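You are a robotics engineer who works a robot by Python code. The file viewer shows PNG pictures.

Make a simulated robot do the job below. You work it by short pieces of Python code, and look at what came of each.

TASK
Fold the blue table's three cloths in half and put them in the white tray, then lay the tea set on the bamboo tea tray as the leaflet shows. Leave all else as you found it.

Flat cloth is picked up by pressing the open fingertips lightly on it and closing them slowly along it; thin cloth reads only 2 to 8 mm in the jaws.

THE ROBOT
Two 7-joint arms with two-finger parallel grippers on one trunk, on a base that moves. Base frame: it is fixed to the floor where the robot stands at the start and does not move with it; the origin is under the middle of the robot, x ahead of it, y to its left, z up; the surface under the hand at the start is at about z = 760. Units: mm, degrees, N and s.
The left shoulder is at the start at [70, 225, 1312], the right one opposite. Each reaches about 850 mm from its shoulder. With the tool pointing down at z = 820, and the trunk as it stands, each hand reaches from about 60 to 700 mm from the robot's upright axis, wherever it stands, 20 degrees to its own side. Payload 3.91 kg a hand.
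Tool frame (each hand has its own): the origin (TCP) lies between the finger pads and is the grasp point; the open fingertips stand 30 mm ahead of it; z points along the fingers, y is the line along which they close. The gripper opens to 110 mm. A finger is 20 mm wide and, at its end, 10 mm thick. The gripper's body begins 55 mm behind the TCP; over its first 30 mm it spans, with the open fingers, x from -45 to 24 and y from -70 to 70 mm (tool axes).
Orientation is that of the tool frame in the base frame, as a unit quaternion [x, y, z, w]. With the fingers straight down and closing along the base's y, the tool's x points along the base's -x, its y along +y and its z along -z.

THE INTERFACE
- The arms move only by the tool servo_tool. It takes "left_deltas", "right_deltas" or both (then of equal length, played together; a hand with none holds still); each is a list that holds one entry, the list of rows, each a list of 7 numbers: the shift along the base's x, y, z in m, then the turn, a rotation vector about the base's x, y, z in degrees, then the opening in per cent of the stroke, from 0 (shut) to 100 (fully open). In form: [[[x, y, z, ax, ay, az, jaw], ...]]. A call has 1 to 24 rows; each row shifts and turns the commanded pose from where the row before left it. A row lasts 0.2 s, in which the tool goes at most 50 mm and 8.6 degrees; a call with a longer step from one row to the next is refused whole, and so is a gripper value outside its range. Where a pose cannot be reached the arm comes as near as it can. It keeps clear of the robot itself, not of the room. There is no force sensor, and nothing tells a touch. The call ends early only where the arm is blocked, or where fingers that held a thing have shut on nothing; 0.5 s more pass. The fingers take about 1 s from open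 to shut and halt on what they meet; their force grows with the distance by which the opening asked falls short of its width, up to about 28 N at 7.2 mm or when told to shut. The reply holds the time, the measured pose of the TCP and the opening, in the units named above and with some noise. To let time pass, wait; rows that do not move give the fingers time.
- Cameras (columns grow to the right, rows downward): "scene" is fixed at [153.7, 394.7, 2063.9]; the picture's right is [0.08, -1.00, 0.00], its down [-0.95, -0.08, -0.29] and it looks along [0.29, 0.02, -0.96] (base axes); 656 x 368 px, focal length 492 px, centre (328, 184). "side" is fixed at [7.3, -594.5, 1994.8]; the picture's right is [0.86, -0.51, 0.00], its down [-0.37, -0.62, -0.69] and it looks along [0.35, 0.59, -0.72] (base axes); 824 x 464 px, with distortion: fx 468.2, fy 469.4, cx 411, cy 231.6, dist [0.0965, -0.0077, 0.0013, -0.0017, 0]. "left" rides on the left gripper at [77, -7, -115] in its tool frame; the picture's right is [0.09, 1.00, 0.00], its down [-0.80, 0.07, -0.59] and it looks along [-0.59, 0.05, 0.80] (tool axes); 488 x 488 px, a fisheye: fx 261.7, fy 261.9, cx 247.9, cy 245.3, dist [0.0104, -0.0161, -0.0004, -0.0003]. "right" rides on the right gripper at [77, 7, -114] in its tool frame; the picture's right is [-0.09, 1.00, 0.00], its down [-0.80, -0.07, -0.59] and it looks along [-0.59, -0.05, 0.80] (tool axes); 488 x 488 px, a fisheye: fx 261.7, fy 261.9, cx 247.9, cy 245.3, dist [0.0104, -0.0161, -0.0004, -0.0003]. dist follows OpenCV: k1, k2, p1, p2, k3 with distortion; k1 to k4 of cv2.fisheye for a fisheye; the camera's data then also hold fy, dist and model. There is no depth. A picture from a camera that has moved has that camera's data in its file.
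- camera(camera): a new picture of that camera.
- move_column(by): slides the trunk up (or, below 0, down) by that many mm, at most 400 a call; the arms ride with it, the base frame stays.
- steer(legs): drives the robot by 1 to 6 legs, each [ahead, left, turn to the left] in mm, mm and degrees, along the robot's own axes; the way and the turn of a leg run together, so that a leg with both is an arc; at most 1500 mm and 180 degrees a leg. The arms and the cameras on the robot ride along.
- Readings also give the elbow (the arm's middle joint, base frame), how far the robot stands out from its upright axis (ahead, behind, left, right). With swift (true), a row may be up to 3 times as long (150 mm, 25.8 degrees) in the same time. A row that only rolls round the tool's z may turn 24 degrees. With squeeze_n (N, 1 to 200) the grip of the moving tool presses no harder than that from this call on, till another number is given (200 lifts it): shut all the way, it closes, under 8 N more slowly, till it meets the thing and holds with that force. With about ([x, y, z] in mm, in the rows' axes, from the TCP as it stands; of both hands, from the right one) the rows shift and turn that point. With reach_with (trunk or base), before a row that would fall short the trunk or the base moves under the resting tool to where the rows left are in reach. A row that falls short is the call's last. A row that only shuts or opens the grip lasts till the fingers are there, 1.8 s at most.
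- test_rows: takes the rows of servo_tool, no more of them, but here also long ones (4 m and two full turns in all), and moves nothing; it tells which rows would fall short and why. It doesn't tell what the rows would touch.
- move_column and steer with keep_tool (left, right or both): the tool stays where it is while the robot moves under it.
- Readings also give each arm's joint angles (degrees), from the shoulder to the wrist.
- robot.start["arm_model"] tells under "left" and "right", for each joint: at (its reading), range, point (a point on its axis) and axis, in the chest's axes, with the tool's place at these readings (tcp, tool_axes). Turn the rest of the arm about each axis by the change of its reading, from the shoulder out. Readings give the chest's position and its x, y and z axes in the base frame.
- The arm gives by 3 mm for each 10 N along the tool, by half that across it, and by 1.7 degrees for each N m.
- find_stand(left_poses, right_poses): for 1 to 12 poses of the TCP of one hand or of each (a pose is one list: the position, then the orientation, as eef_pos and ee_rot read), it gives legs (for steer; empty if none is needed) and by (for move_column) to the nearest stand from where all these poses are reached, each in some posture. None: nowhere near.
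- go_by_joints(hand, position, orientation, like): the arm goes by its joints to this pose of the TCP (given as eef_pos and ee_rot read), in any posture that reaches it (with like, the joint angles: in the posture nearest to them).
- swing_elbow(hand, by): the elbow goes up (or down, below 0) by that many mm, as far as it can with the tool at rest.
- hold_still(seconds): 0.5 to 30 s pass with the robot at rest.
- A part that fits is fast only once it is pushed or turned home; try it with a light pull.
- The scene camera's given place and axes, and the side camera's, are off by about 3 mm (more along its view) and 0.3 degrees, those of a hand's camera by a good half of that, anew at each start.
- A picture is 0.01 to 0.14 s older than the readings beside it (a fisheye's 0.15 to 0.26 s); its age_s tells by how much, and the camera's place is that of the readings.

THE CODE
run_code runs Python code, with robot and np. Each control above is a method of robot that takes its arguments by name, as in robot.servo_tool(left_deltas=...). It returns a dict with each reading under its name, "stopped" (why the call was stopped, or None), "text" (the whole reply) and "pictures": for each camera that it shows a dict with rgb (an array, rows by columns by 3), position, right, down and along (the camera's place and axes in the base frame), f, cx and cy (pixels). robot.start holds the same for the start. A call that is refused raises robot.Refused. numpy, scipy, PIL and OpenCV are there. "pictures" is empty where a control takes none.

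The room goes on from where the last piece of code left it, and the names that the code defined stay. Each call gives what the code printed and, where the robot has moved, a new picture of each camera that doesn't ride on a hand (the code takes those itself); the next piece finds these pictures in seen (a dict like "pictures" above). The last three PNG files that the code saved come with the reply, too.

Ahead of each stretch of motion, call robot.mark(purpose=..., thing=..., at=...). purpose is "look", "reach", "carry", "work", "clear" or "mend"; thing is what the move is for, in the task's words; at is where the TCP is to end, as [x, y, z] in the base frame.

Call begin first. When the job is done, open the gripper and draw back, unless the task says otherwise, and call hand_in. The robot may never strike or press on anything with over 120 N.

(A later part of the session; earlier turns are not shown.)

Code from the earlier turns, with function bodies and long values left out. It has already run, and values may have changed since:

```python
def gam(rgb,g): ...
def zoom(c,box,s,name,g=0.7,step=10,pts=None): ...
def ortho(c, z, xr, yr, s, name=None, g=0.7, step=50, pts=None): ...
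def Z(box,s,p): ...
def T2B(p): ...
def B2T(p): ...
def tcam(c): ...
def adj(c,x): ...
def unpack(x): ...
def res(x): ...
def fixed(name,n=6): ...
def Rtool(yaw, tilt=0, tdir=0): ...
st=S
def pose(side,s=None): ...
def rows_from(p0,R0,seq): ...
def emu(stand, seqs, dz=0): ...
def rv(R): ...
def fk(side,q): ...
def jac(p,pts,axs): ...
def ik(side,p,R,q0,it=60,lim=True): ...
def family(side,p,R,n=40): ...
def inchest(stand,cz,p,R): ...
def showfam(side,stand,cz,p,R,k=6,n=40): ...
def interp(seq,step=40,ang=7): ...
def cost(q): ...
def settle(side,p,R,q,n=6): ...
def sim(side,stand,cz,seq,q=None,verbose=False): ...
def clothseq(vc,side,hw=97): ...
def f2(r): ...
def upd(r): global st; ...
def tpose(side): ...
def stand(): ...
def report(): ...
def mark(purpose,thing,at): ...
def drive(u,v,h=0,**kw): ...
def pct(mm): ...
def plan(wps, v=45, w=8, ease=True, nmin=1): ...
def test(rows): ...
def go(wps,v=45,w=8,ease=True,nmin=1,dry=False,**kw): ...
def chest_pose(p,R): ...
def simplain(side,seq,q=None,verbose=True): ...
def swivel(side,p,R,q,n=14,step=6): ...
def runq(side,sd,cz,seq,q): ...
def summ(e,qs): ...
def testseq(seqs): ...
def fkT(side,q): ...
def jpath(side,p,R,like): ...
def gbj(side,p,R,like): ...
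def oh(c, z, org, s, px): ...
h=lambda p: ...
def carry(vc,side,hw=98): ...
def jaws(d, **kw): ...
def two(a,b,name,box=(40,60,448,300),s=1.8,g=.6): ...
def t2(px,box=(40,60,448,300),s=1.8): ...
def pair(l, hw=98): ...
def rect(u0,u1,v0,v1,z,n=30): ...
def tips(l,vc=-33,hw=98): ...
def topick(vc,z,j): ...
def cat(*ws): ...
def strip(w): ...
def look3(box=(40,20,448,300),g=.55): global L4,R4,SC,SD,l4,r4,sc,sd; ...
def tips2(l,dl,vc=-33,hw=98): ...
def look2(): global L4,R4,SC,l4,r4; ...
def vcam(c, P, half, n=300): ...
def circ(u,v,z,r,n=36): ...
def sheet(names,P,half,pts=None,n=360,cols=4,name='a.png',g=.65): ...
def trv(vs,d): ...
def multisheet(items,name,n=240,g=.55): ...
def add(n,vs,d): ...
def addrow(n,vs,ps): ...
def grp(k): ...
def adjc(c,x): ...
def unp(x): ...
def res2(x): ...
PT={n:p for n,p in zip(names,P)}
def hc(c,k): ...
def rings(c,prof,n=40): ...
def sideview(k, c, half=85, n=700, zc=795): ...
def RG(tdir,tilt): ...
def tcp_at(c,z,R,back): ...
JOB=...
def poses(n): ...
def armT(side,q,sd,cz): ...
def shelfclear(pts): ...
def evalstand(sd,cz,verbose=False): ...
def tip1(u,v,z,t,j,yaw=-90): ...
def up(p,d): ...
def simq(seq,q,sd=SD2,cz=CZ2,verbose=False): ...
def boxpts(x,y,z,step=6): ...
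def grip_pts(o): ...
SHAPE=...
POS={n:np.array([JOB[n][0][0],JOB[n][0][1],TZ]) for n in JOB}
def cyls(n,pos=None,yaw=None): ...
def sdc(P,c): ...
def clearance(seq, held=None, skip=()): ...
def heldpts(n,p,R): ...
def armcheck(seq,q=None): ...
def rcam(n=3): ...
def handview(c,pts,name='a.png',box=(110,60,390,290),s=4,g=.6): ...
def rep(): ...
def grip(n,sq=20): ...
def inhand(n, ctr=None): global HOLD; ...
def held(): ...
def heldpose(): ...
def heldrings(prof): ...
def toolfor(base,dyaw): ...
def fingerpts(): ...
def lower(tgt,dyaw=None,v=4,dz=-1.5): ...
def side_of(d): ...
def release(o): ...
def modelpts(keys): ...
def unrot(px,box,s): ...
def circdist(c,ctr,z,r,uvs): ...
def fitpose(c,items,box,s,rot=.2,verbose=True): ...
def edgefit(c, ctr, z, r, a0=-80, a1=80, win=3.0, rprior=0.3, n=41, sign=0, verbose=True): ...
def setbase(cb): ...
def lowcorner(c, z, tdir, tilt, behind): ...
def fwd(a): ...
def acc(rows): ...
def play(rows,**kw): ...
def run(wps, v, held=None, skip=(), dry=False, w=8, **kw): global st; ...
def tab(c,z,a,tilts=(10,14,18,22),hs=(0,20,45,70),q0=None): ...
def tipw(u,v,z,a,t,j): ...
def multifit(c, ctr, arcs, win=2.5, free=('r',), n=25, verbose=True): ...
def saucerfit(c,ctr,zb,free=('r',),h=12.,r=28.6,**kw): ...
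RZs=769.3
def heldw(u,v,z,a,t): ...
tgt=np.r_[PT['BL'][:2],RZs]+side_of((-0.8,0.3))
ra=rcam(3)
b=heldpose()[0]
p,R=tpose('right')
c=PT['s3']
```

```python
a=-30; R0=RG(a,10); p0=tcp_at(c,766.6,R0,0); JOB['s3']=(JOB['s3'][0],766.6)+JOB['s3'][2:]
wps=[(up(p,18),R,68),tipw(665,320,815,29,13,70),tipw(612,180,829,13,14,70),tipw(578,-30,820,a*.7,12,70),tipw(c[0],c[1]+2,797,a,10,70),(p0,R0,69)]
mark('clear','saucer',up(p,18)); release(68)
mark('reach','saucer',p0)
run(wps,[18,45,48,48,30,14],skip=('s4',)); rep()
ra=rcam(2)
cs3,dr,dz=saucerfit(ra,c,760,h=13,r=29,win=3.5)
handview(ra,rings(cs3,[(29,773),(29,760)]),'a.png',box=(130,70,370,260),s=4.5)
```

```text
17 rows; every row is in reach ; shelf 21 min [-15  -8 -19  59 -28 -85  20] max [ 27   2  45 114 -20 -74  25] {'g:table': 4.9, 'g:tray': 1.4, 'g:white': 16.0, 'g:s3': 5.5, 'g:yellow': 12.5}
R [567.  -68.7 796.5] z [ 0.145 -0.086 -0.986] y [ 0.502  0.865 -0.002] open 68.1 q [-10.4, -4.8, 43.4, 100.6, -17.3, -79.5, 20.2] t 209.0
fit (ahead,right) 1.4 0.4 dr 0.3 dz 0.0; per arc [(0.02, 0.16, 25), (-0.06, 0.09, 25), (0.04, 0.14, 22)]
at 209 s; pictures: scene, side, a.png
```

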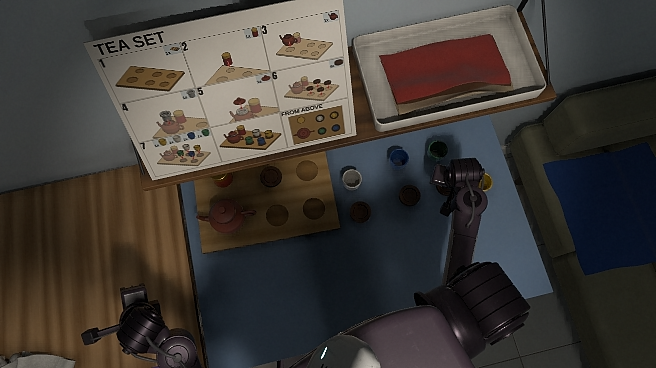

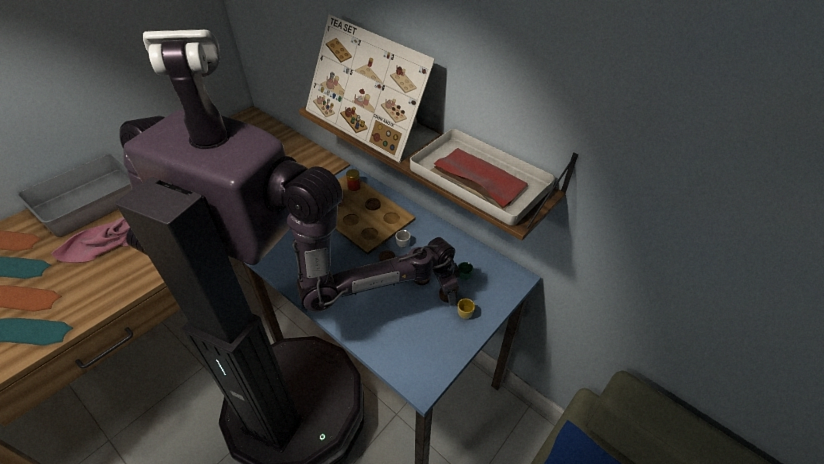

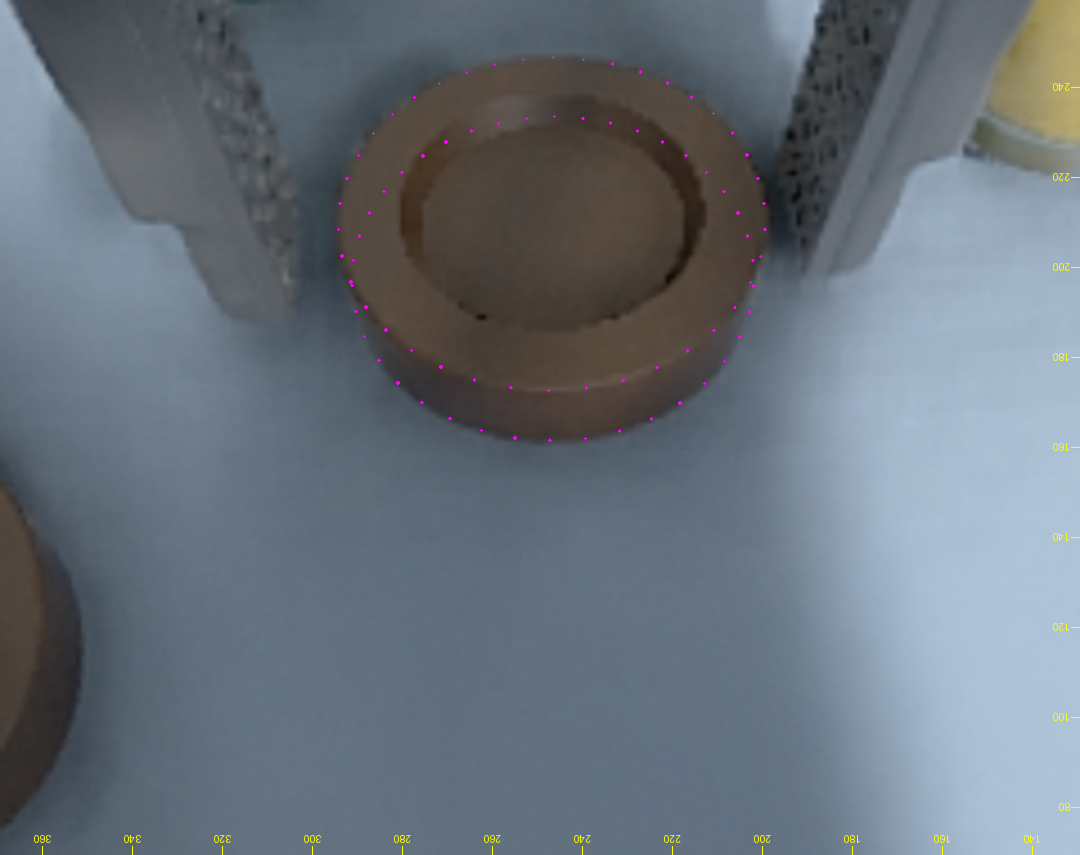

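```python
def takesaucer(n,cs):
    grip(n,20); rb=rcam(3); inhand(n,np.r_[cs,760])
    c4,dr,dz=multifit(rb,heldpose()[0],[(29,773,125,235,0),(29,760,-55,55,0)],win=2); setbase(c4)
    return 55<st['right_opening']<59.5
def hoverlook(k,others=()):
    global ra
    ra=rcam(3); b=heldpose()[0]; print('base',b.round(1))
    print('held',end=' '); cb,dr,dz=multifit(ra,b,[(29,b[2]+13,125,235,0),(29,b[2]+13,-45,45,0)],win=2)
    print(k,end=' '); ct,dr,dz=multifit(ra,PT[k],[(30.3,773,-70,70,1)],win=3.5,n=45,free=())
    for o in others:
        print(o,end=' '); multifit(ra,PT[o],[(30.3,773,0,350,0)],win=3,n=48)
    handview(ra,np.vstack([heldrings([(29,13),(29,0)]),rings(ct,[(30.3,773)])]),'a.png',box=(150,90,350,260),s=5)
    return cb,ct
if takesaucer('s3',cs3):
    p,R=tpose('right'); tgt=np.r_[PT['BR'][:2],RZs]+side_of((0,0))
    wps=[(up(p,24),R,0),heldw(580,-20,816,-18,12),heldw(612,150,827,7,14),heldw(672,255,815,21,12),heldw(tgt[0]-.7,tgt[1]-.3,781,25,10)]
    mark('carry','saucer',heldw(tgt[0],tgt[1],RZs,25,10)[0])
    run(wps,[22,40,48,42,20],held=held(),dry=True)
```

```text
R [566.6 -67.7 796.2] z [ 0.144 -0.088 -0.986] y [ 0.503  0.864 -0.004] open 56.8 q [-10.6, -4.7, 43.0, 100.7, -17.0, -79.4, 20.4] t 210.1
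in hand [-1.3  0.  36.9]
fit (ahead,right) -0.6 -0.6 dr 0.1 dz 0.0; per arc [(-0.07, 0.12, 25), (-0.03, 0.07, 25)]
14 rows; every row is in reach ; shelf 14 min [-15  -9  -8  76 -24 -86  17] max [ 15   2  44 115 -17 -79  23] {'g:table': 4.8, 'g:white': 17.9, 'g:yellow': 17.2, 'h:table': 0.0, 'h:white': 12.5, 'g:tray': 12.9, 'h:tray': 7.8}
at 210 s; pictures: scene, side
```

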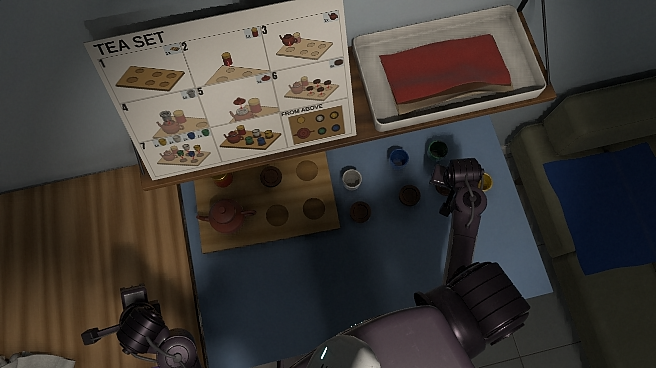

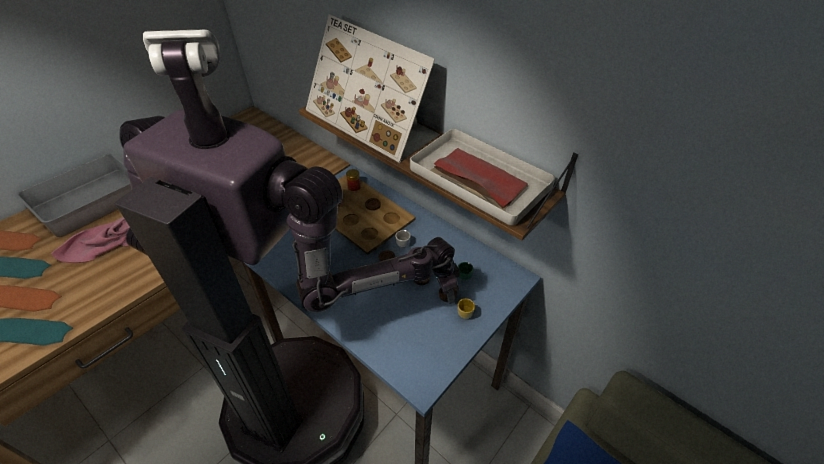

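```python
wps=[(up(p,24),R,0),heldw(580,-20,816,-18,12),heldw(606,150,828,7,15),heldw(664,258,816,21,13),heldw(tgt[0]-.7,tgt[1]-.3,781,25,10)]
run(wps,[22,40,48,42,20],held=held()); rep()
cb,ct=hoverlook('BR',('FR','FL'))
```

```text
15 rows; every row is in reach ; shelf 16 min [-17  -9  -8  77 -24 -86  16] max [ 15   2  44 116 -17 -79  23] {'g:table': 4.8, 'g:white': 17.1, 'g:yellow': 17.2, 'h:table': 0.0, 'h:white': 13.6, 'g:tray': 12.9, 'h:tray': 7.8}
R [691.9 291.7 816.9] z [ 0.156  0.068 -0.986] y [-0.424  0.906 -0.005] open 56.8 q [14.0, 1.4, -7.7, 77.6, -20.8, -80.8, 19.0] t 213.6
base [698.  295.  780.7]
held fit (ahead,right) 0.0 0.1 dr 0.2 dz 0.0; per arc [(0.03, 0.13, 25), (0.01, 0.09, 24)]
BR fit (ahead,right) 0.3 -0.5 dr 0.0 dz 0.0; per arc [(-0.0, 0.12, 45)]
FR fit (ahead,right) 0.4 -0.8 dr 0.1 dz 0.0; per arc [(0.02, 0.13, 41)]
FL fit (ahead,right) 0.1 -0.8 dr 0.1 dz 0.0; per arc [(-0.01, 0.13, 48)]
at 214 s; pictures: scene, side, a.png
```

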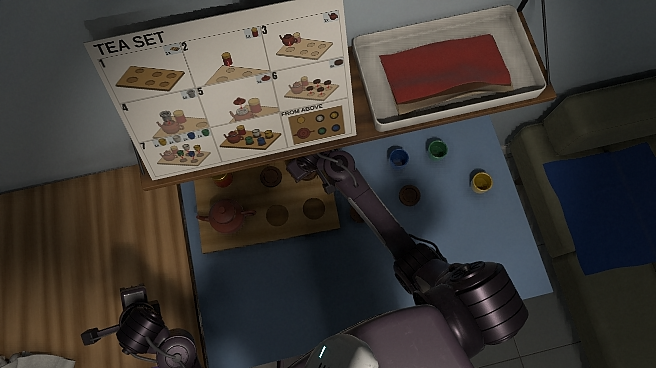

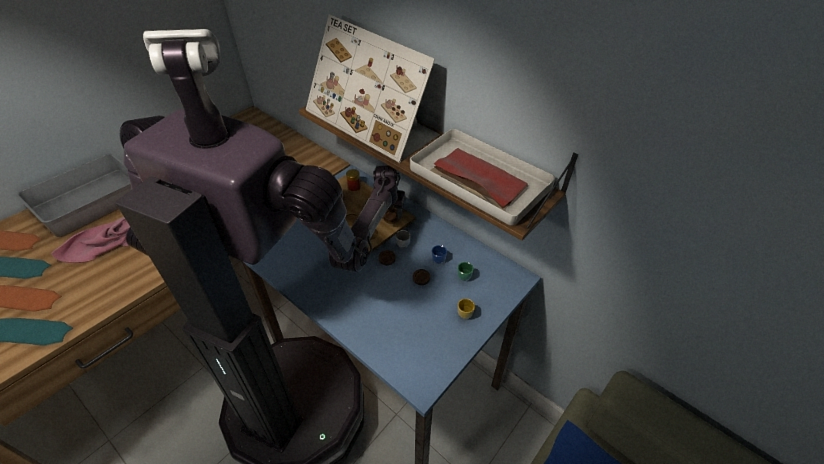

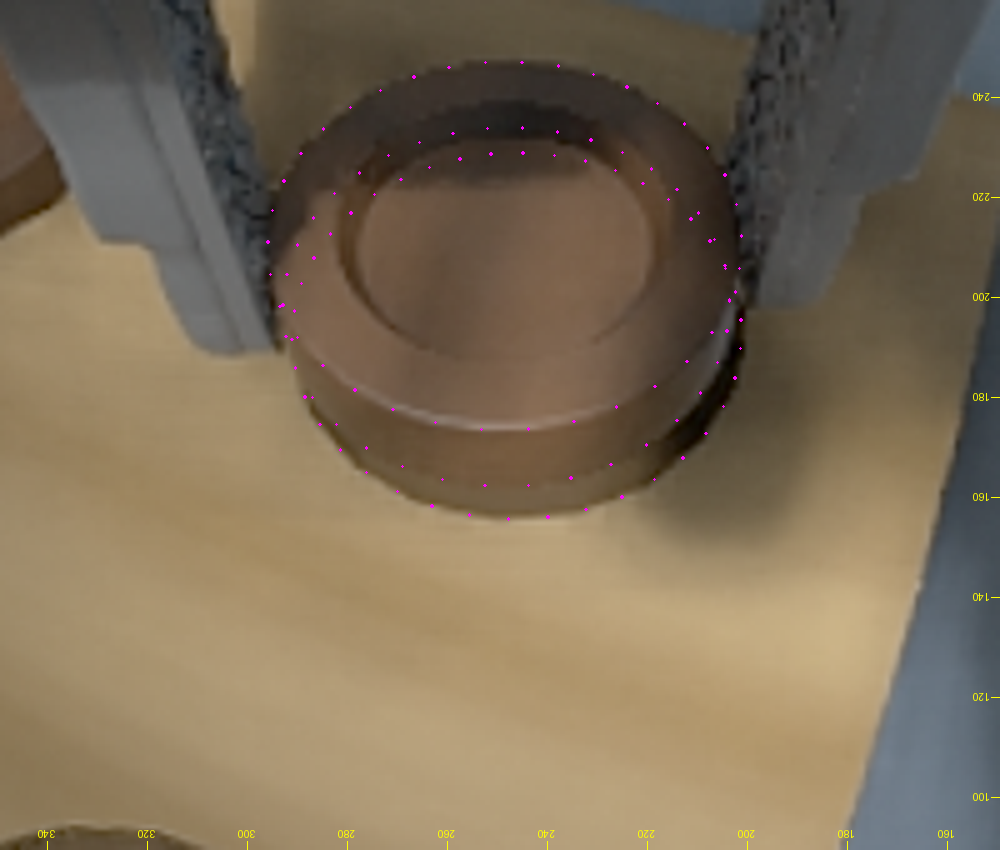

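```python
def seatlook(k,others=()):
    global ra
    ra=rcam(3); b=heldpose()[0]
    print('held',end=' '); cb,dr,dz=multifit(ra,b,[(29,b[2]+13,125,235,0),(29,b[2]+13,-40,40,0)],win=2)
    for o in others:
        print(o,end=' '); multifit(ra,PT[o],[(30.3,773,0,350,0)],win=3,n=48)
    handview(ra,np.vstack([heldrings([(29,13)]),rings(PT[k],[(30.3,773)])]),'a.png',box=(170,110,330,250),s=6)
tgt=np.r_[PT['BR'][:2],RZs]+side_of((0,-0.3))
lower(tgt,dz=-1.0)
seatlook('BR',('FR','FL'))
```

```text
R [693.1 290.4 805.9] z [ 0.156  0.068 -0.986] y [-0.424  0.906 -0.005] open 56.8 q [14.8, 2.6, -8.5, 74.9, -23.3, -78.3, 22.2] t 214.8
base [699.2 293.8 769.7] aim [699.1 293.8 769.3] dz -1.0 up [-0.001  0.     1.   ]
held fit (ahead,right) 0.2 0.0 dr 0.3 dz 0.0; per arc [(0.04, 0.2, 25), (0.01, 0.09, 25)]
FR fit (ahead,right) -0.1 -0.3 dr 0.3 dz 0.0; per arc [(0.01, 0.09, 39)]
FL fit (ahead,right) -0.3 -0.8 dr 0.3 dz 0.0; per arc [(-0.01, 0.12, 48)]
at 215 s; pictures: scene, side, a.png
```

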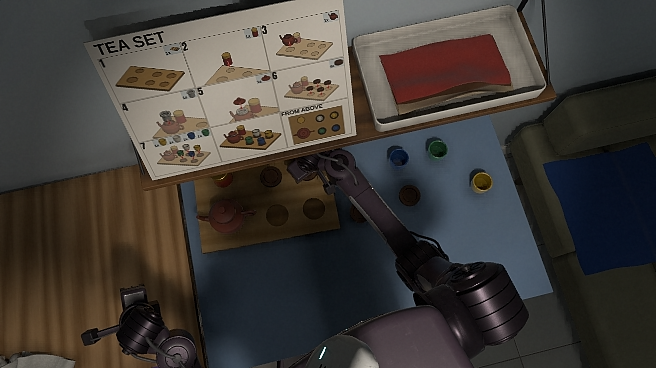

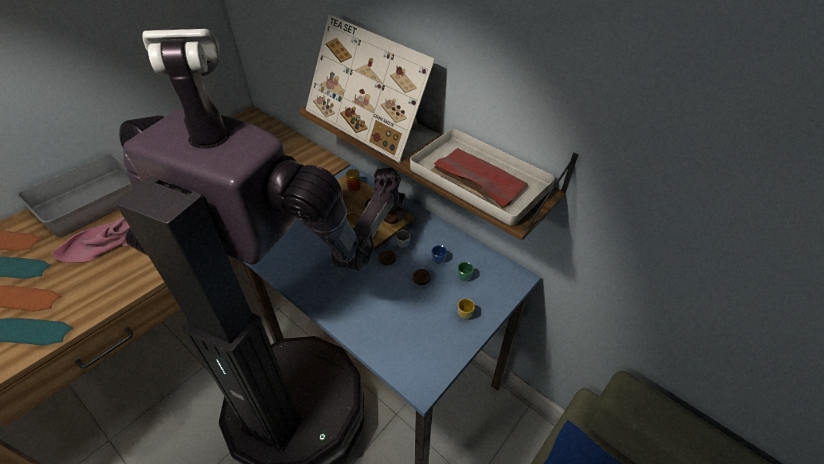

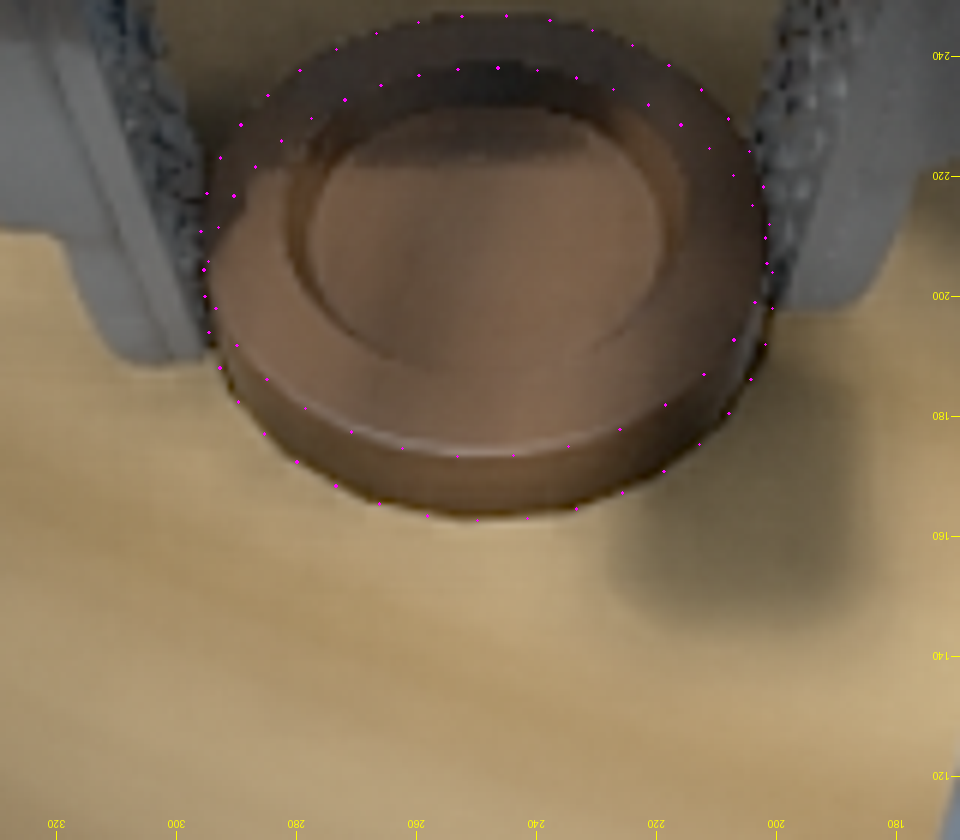

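```python
POS['s3']=np.r_[PT['BR'][:2],769.6]
p,R=tpose('right'); c=PT['s2']
for a in (-5,-12):
    R0=RG(a,10); p0=tcp_at(c,766.6,R0,0)
    wps=[(up(p,18),R,68),tipw(664,258,818,21,13,69),tipw(604,160,829,7,13,70),tipw(c[0]+2,c[1]+18,806,a+2,10,70),(up(p0,14),R0,69),(p0,R0,69)]
    print(a,end=' '); run(wps,[18,40,48,45,26,14],dry=True,skip=('s3',))
```

```text
-5 11 rows; every row is in reach ; shelf 20 min [-17  -8  -9  74 -28 -86  18] max [ 15   3  30 114 -23 -77  26] {'g:table': 4.9, 'g:tray': 1.6, 'g:white': 12.5, 'g:s2': 5.5}
-12 11 rows; every row is in reach ; shelf 20 min [-18  -6  -9  74 -26 -86  22] max [ 15   3  27 114 -22 -78  26] {'g:table': 4.9, 'g:tray': 1.6, 'g:white': 12.5, 'g:s2': 5.5}
at 215 s; pictures: scene, side
```

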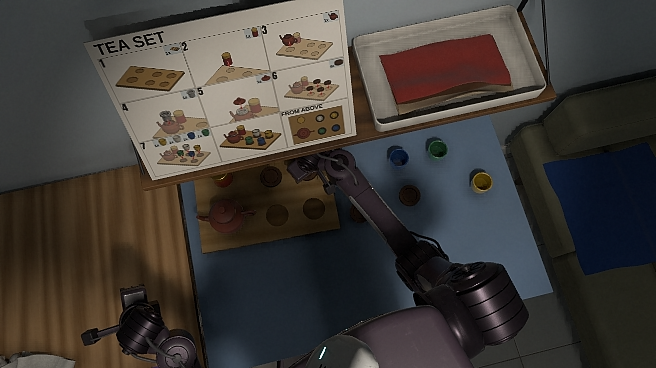

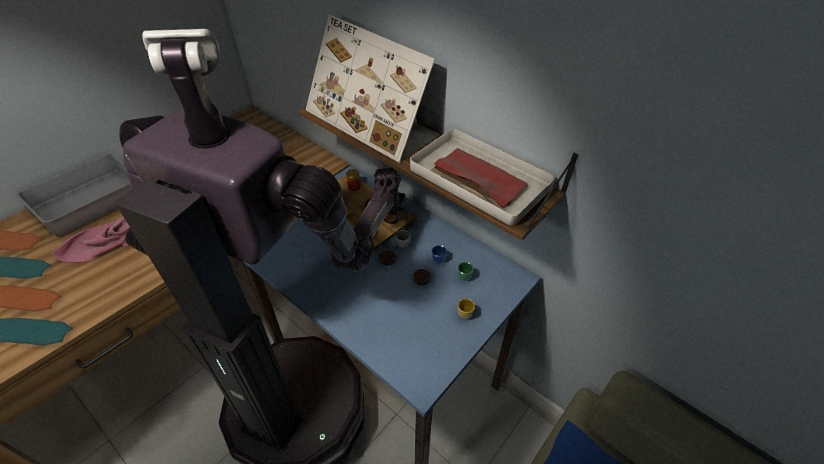

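```python
a=-8; R0=RG(a,10); p0=tcp_at(c,766.6,R0,0)+fwd(a)*.6; JOB['s2']=(JOB['s2'][0],766.6)+JOB['s2'][2:]
wps=[(up(p,18),R,68),tipw(660,260,820,21,13,69),tipw(600,160,831,7,13,70),tipw(c[0]+2,c[1]+18,806,a+2,10,70),(up(p0,14),R0,69),(p0,R0,69)]
mark('clear','saucer',up(p,18)); release(68)
mark('reach','saucer',p0)
run(wps,[18,40,48,45,24,12],skip=('s3',)); rep()
ra=rcam(2)
cs3,dr,dz=saucerfit(ra,c,760,h=13,r=29,win=3.5)
handview(ra,rings(cs3,[(29,773),(29,760)]),'a.png',box=(130,70,370,260),s=4)
```

```text
12 rows; every row is in reach ; shelf 19 min [-18  -7  -9  74 -26 -86  20] max [ 15   3  29 115 -23 -77  26] {'g:table': 4.9, 'g:tray': 1.6, 'g:white': 14.9, 'g:s2': 5.5}
R [561.7  38.  796.4] z [ 0.168 -0.034 -0.985] y [ 0.138  0.99  -0.011] open 70.6 q [-18.4, -4.0, 26.7, 106.7, -21.8, -77.5, 19.4] t 218.5
fit (ahead,right) 0.3 0.5 dr -0.1 dz 0.0; per arc [(0.01, 0.18, 25), (0.37, 0.5, 24), (-0.27, 0.28, 25)]
at 219 s; pictures: scene, side, a.png
```

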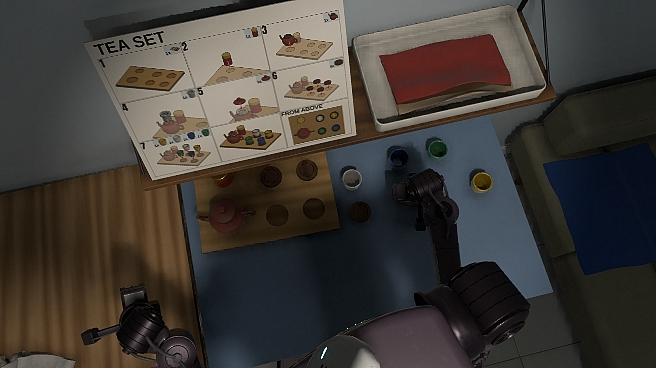

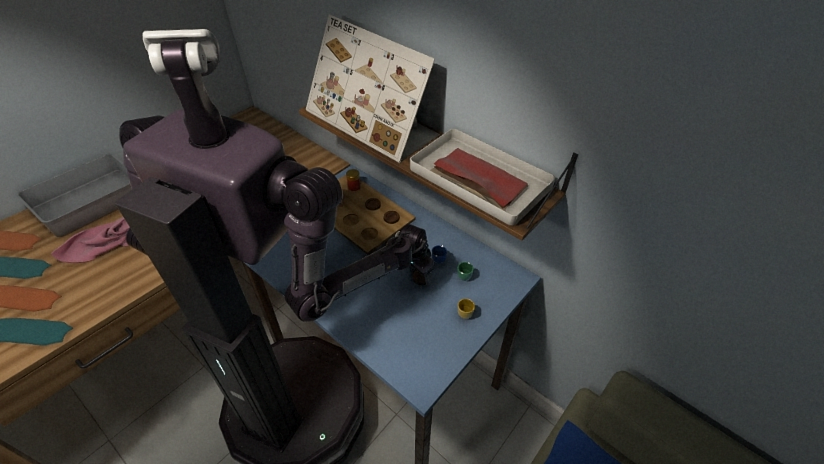

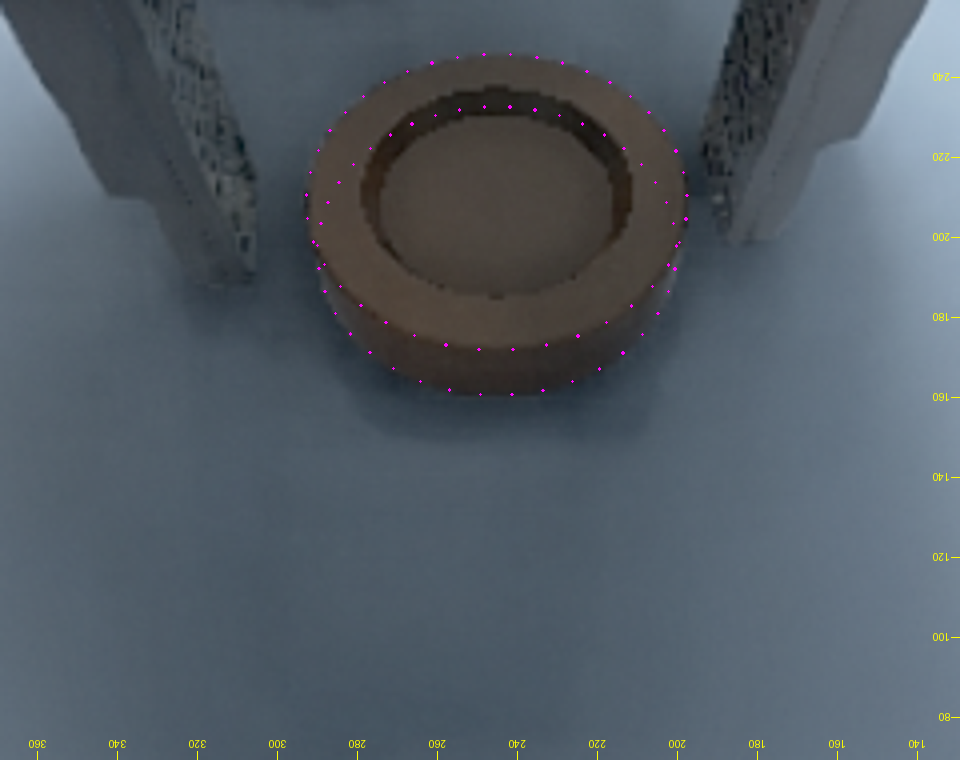

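```python
for i,v in enumerate((456,468,480)):
    POS['hd%d'%i]=np.array([612.,v,788.]); SHAPE['hd%d'%i]=[(9,0,45)]
if takesaucer('s2',cs3):
    p,R=tpose('right'); tgt=np.r_[PT['FL'][:2],RZs]+side_of((0,0))
    wps=[(up(p,20),R,0),heldw(560,85,803,0,11),heldw(555,190,812,16,12),heldw(578,345,803,39,11),heldw(tgt[0]-.3,tgt[1]-.8,781,45,10)]
    mark('carry','saucer',heldw(tgt[0],tgt[1],RZs,45,10)[0])
    run(wps,[20,40,48,46,20],held=held(),dry=True)
```

```text
R [561.9  37.9 796.4] z [ 0.169 -0.029 -0.985] y [ 0.139  0.99  -0.005] open 57.3 q [-18.1, -4.4, 27.2, 106.7, -22.1, -77.6, 19.1] t 219.7
in hand [ 0.6  0.  36.8]
fit (ahead,right) -0.1 -0.5 dr 0.2 dz 0.0; per arc [(0.05, 0.18, 25), (0.01, 0.09, 25)]
13 rows; every row is in reach ; shelf 56 min [-22  -6 -24  83 -27 -85  19] max [  9   4  28 117 -22 -78  24] {'g:table': 4.9, 'h:table': 0.0, 'g:tray': 13.1, 'h:tray': 7.8}
at 220 s; pictures: scene, side
```

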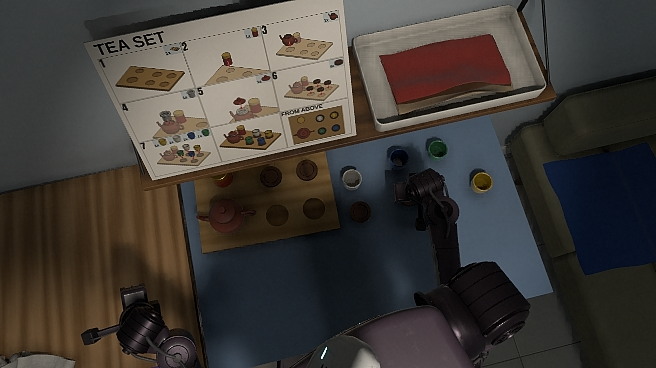

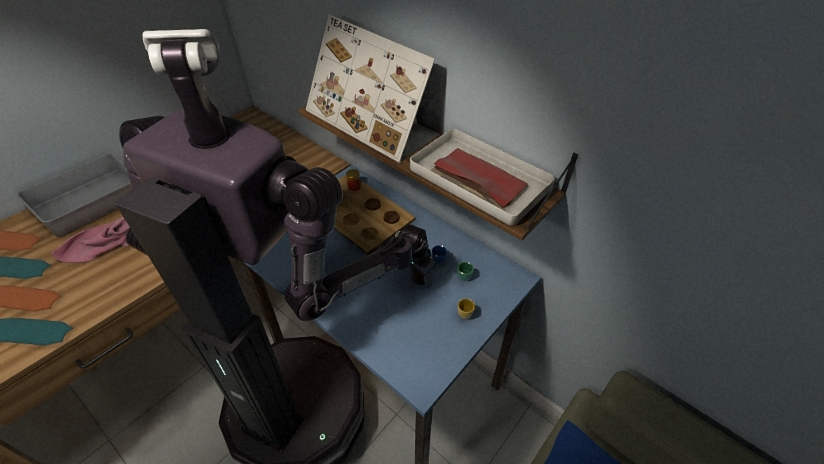

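```python
run(wps,[20,40,48,46,20],held=held()); rep()
cb,ct=hoverlook('FL',('FR',))
```

```text
13 rows; every row is in reach ; shelf 56 min [-22  -6 -24  83 -27 -85  19] max [  9   4  28 117 -22 -78  24] {'g:table': 4.9, 'h:table': 0.0, 'g:tray': 13.1, 'h:tray': 7.8}
R [589.4 394.7 817. ] z [ 0.124  0.115 -0.986] y [-0.703  0.712 -0.005] open 57.3 q [8.5, -0.7, -23.9, 84.4, -23.8, -81.8, 19.1] t 223.4
base [593.1 398.9 780.6]
held fit (ahead,right) -0.2 0.3 dr 0.1 dz 0.0; per arc [(0.02, 0.1, 25), (0.06, 0.36, 25)]
FL fit (ahead,right) -0.5 0.2 dr 0.0 dz 0.0; per arc [(-0.01, 0.1, 45)]
FR fit (ahead,right) -0.3 0.6 dr 0.2 dz 0.0; per arc [(0.04, 0.1, 48)]
at 223 s; pictures: scene, side, a.png
```

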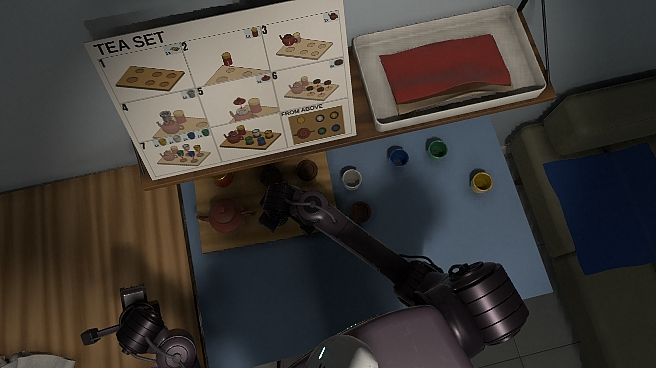

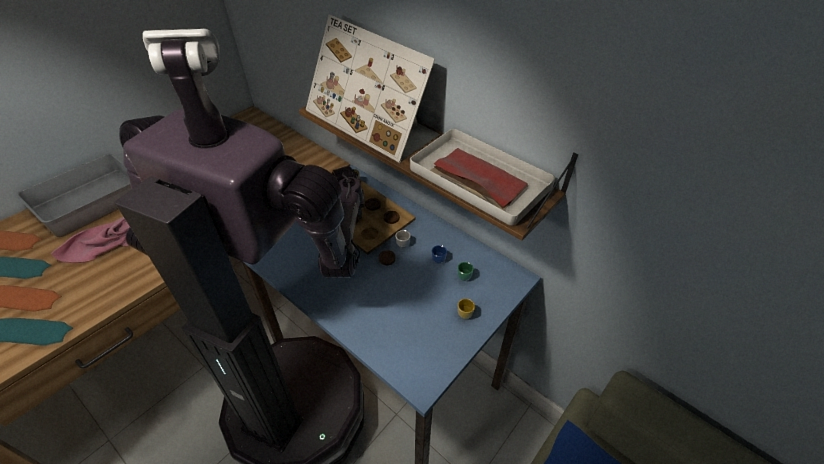

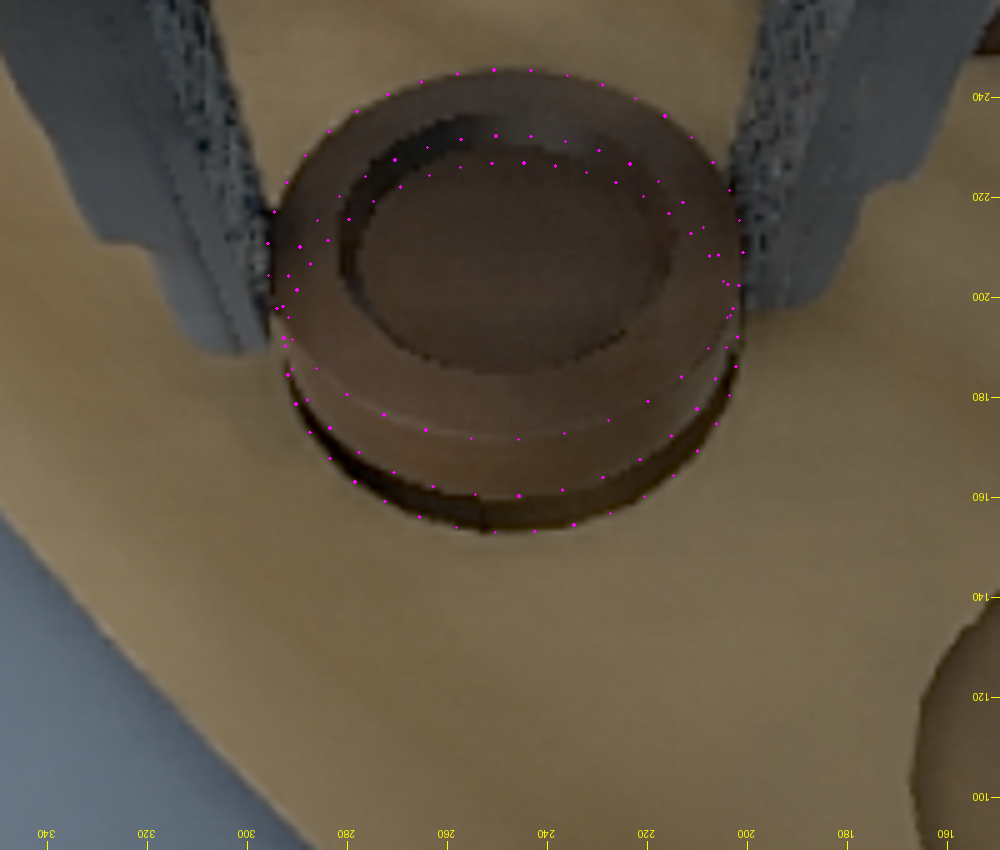

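```python
tgt=np.r_[PT['FL'][:2],RZs]+side_of((-0.3,0))
lower(tgt,dz=-1.0)
seatlook('FL',('FR',))
POS['s2']=np.r_[PT['FL'][:2],769.6]
p,R=tpose('right'); c=PT['s1']
a=8; R0=RG(a,10); p0=tcp_at(c,766.6,R0,0)+fwd(a)*.6; JOB['s1']=(JOB['s1'][0],766.6)+JOB['s1'][2:]
wps=[(up(p,18),R,68),tipw(578,345,807,38,11,69),tipw(c[0]+2,c[1]+22,802,a+4,10,70),(up(p0,14),R0,69),(p0,R0,69)]
run(wps,[18,40,48,24,12],dry=True,skip=('s2',))
```

```text
R [590.5 395.1 806. ] z [ 0.124  0.115 -0.986] y [-0.704  0.71  -0.005] open 57.3 q [9.0, -0.2, -24.7, 82.3, -23.2, -79.8, 19.2] t 224.6
base [594.2 399.3 769.6] aim [593.7 398.9 769.3] dz -1.0 up [0.001 0.002 1.   ]
held fit (ahead,right) 0.1 -0.0 dr 0.2 dz 0.0; per arc [(0.05, 0.19, 25), (-0.01, 0.1, 25)]
FR fit (ahead,right) -0.1 0.5 dr 0.0 dz 0.0; per arc [(0.02, 0.16, 48)]
10 rows; every row is in reach ; shelf 54 min [-20  -1 -25  81 -24 -85  19] max [ 10   6   0 112 -17 -78  29] {'g:table': 4.9, 'g:tray': 1.7, 'g:s1': 5.5}
at 225 s; pictures: scene, side, a.png
```

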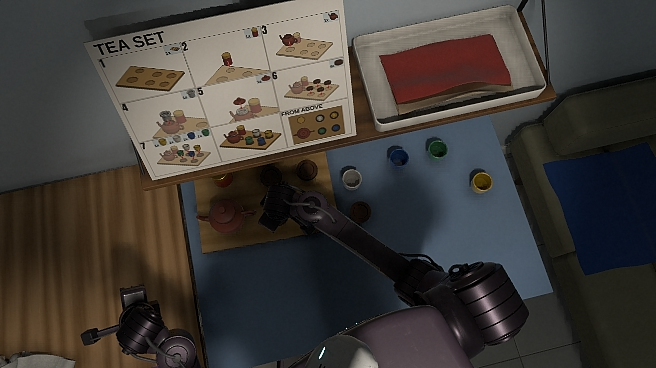

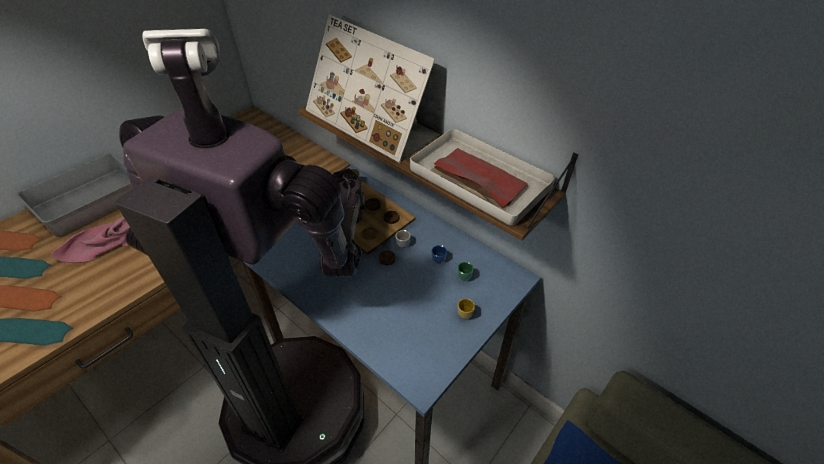

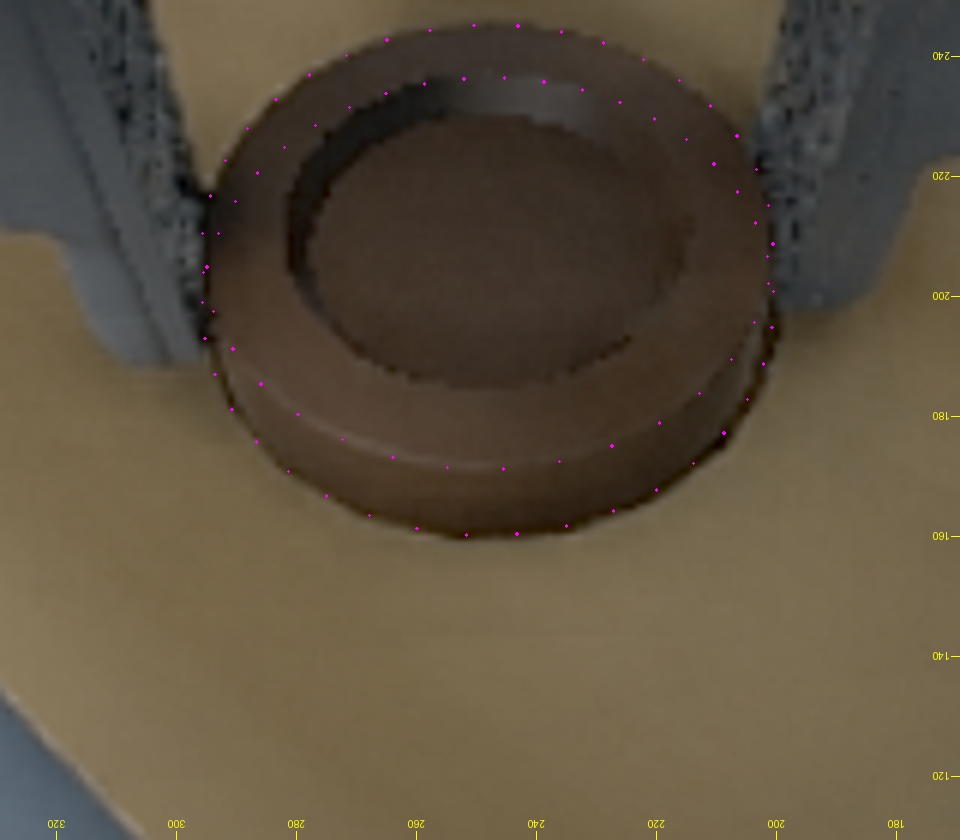

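```python
mark('clear','saucer',up(p,18)); release(68)
mark('reach','saucer',p0)
run(wps,[18,40,48,24,12],skip=('s2',)); rep()
ra=rcam(2)
cs3,dr,dz=saucerfit(ra,c,760,h=13,r=29,win=3.5)
handview(ra,rings(cs3,[(29,773),(29,760)]),'a.png',box=(110,50,390,320),s=3.5)
```

```text
10 rows; every row is in reach ; shelf 54 min [-20  -1 -25  81 -24 -85  19] max [ 10   6   0 112 -17 -78  28] {'g:table': 4.9, 'g:tray': 1.7, 'g:s1': 5.5}
R [547.4 178.1 795.8] z [ 0.167  0.015 -0.986] y [-0.14   0.99  -0.008] open 68.3 q [-19.3, 7.4, -1.2, 107.8, -19.8, -78.0, 31.8] t 227.9
fit (ahead,right) -0.0 -0.2 dr 0.1 dz 0.0; per arc [(-0.01, 0.18, 24), (0.0, 0.07, 25), (0.06, 1.07, 21)]
at 228 s; pictures: scene, side, a.png
```

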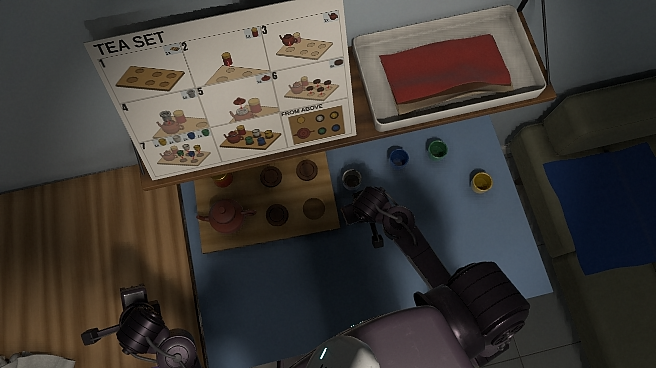

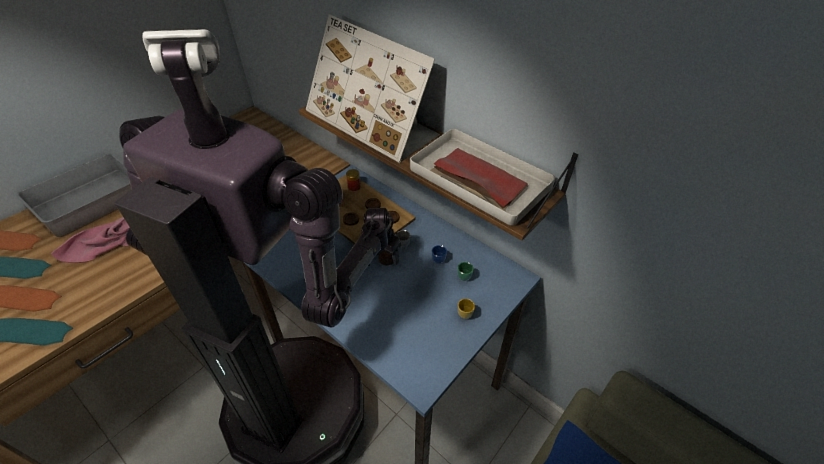

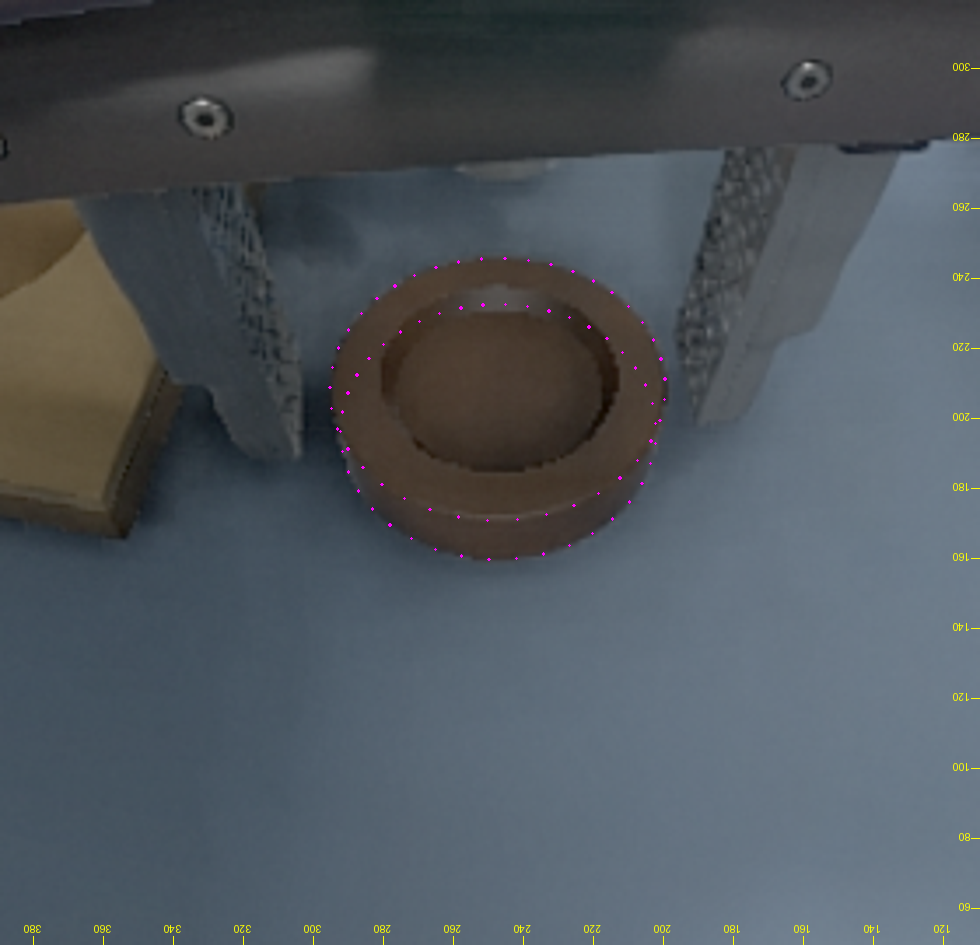

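```python
if takesaucer('s1',cs3):
    p,R=tpose('right'); tgt=np.r_[PT['FR'][:2],RZs]+side_of((0,0))
    wps=[(up(p,22),R,0),heldw(562,212,797,14,10),heldw(581,272,795,24,10),heldw(tgt[0]-.3,tgt[1]-.8,781,28,10)]
    mark('carry','saucer',heldw(tgt[0],tgt[1],RZs,28,10)[0])
    if run(wps,[18,30,34,18],held=held()):
        rep(); cb,ct=hoverlook('FR')
```

```text
R [548.2 178.1 796.4] z [ 0.168  0.021 -0.986] y [-0.141  0.99  -0.002] open 57.3 q [-19.4, 6.7, -0.5, 107.9, -20.3, -77.8, 31.4] t 228.8
in hand [ 1.9  0.  36.6]
fit (ahead,right) 0.1 -0.7 dr 0.1 dz 0.0; per arc [(0.0, 0.16, 25), (0.01, 0.04, 25)]
7 rows; every row is in reach ; shelf 61 min [-19   4 -13  97 -25 -85  27] max [ -3   7   1 112 -20 -78  32] {'g:table': 5.0, 'g:tray': 13.1, 'h:table': 0.0, 'h:tray': 7.8}
R [584.9 295.3 816.5] z [ 0.152  0.075 -0.986] y [-0.466  0.885 -0.004] open 57.3 q [-3.0, 4.4, -13.7, 97.4, -23.8, -83.0, 26.2] t 230.6
base [588.6 297.9 780.1]
held fit (ahead,right) 0.4 0.4 dr -0.0 dz 0.0; per arc [(0.0, 0.1, 25), (0.05, 0.32, 24)]
FR fit (ahead,right) 0.1 0.3 dr 0.0 dz 0.0; per arc [(0.05, 0.09, 45)]
at 231 s; pictures: scene, side, a.png
```

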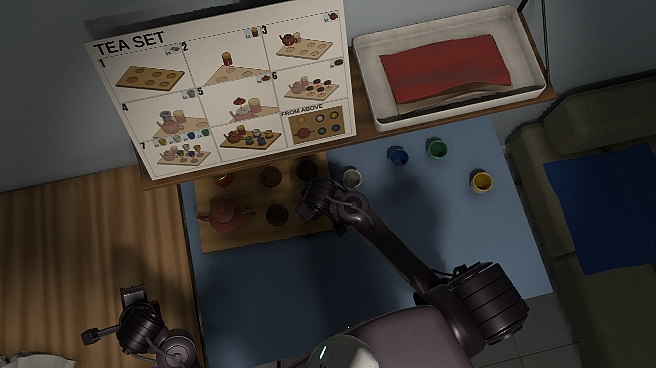

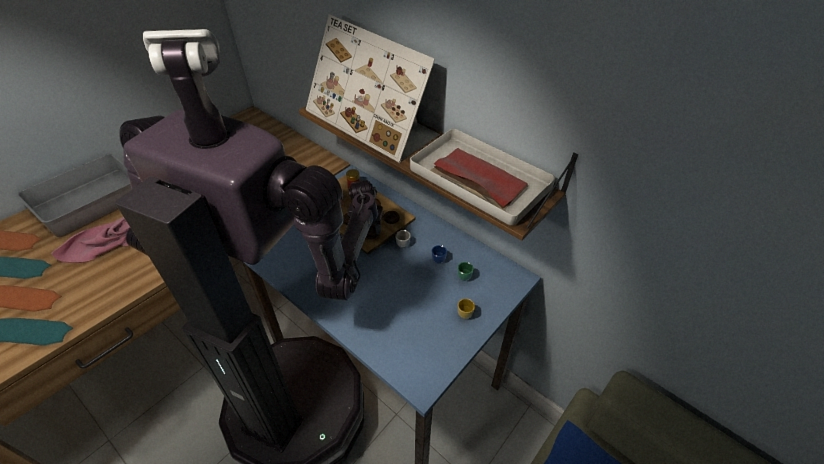

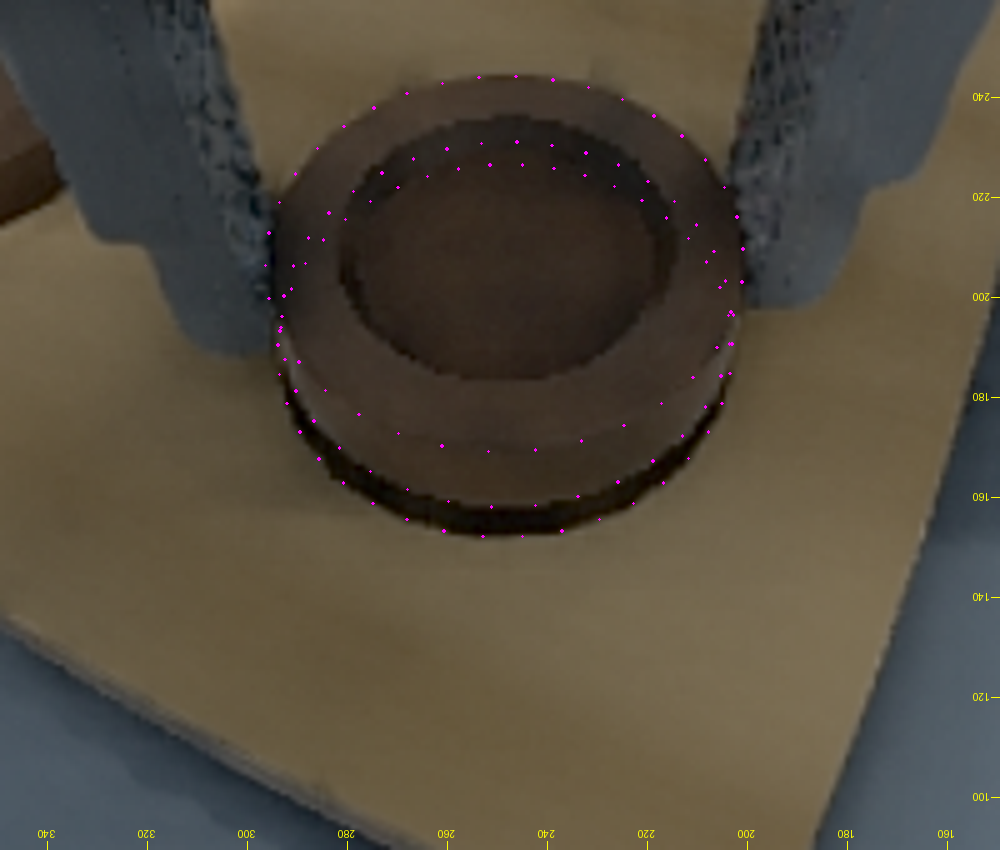

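```python
tgt=np.r_[PT['FR'][:2],RZs]+side_of((-0.3,0))
lower(tgt,dz=-1.0)
seatlook('FR')
POS['s1']=np.r_[PT['FR'][:2],769.6]
sc=fixed('scene')
zoom(sc,(130,85,360,185),5,'b.png',g=.8,step=20)
```

```text
R [584.8 295.9 806.2] z [ 0.154  0.073 -0.985] y [-0.466  0.885 -0.007] open 57.3 q [-2.7, 5.2, -14.7, 95.7, -23.1, -81.2, 26.6] t 231.6
base [588.5 298.4 769.8] aim [588.7 298.5 769.3] dz -1.0 up [-0.003  0.004  1.   ]
held fit (ahead,right) 0.3 0.3 dr 0.0 dz 0.0; per arc [(-0.01, 0.1, 25), (0.03, 0.24, 25)]
at 232 s; pictures: scene, side, a.png, b.png
```

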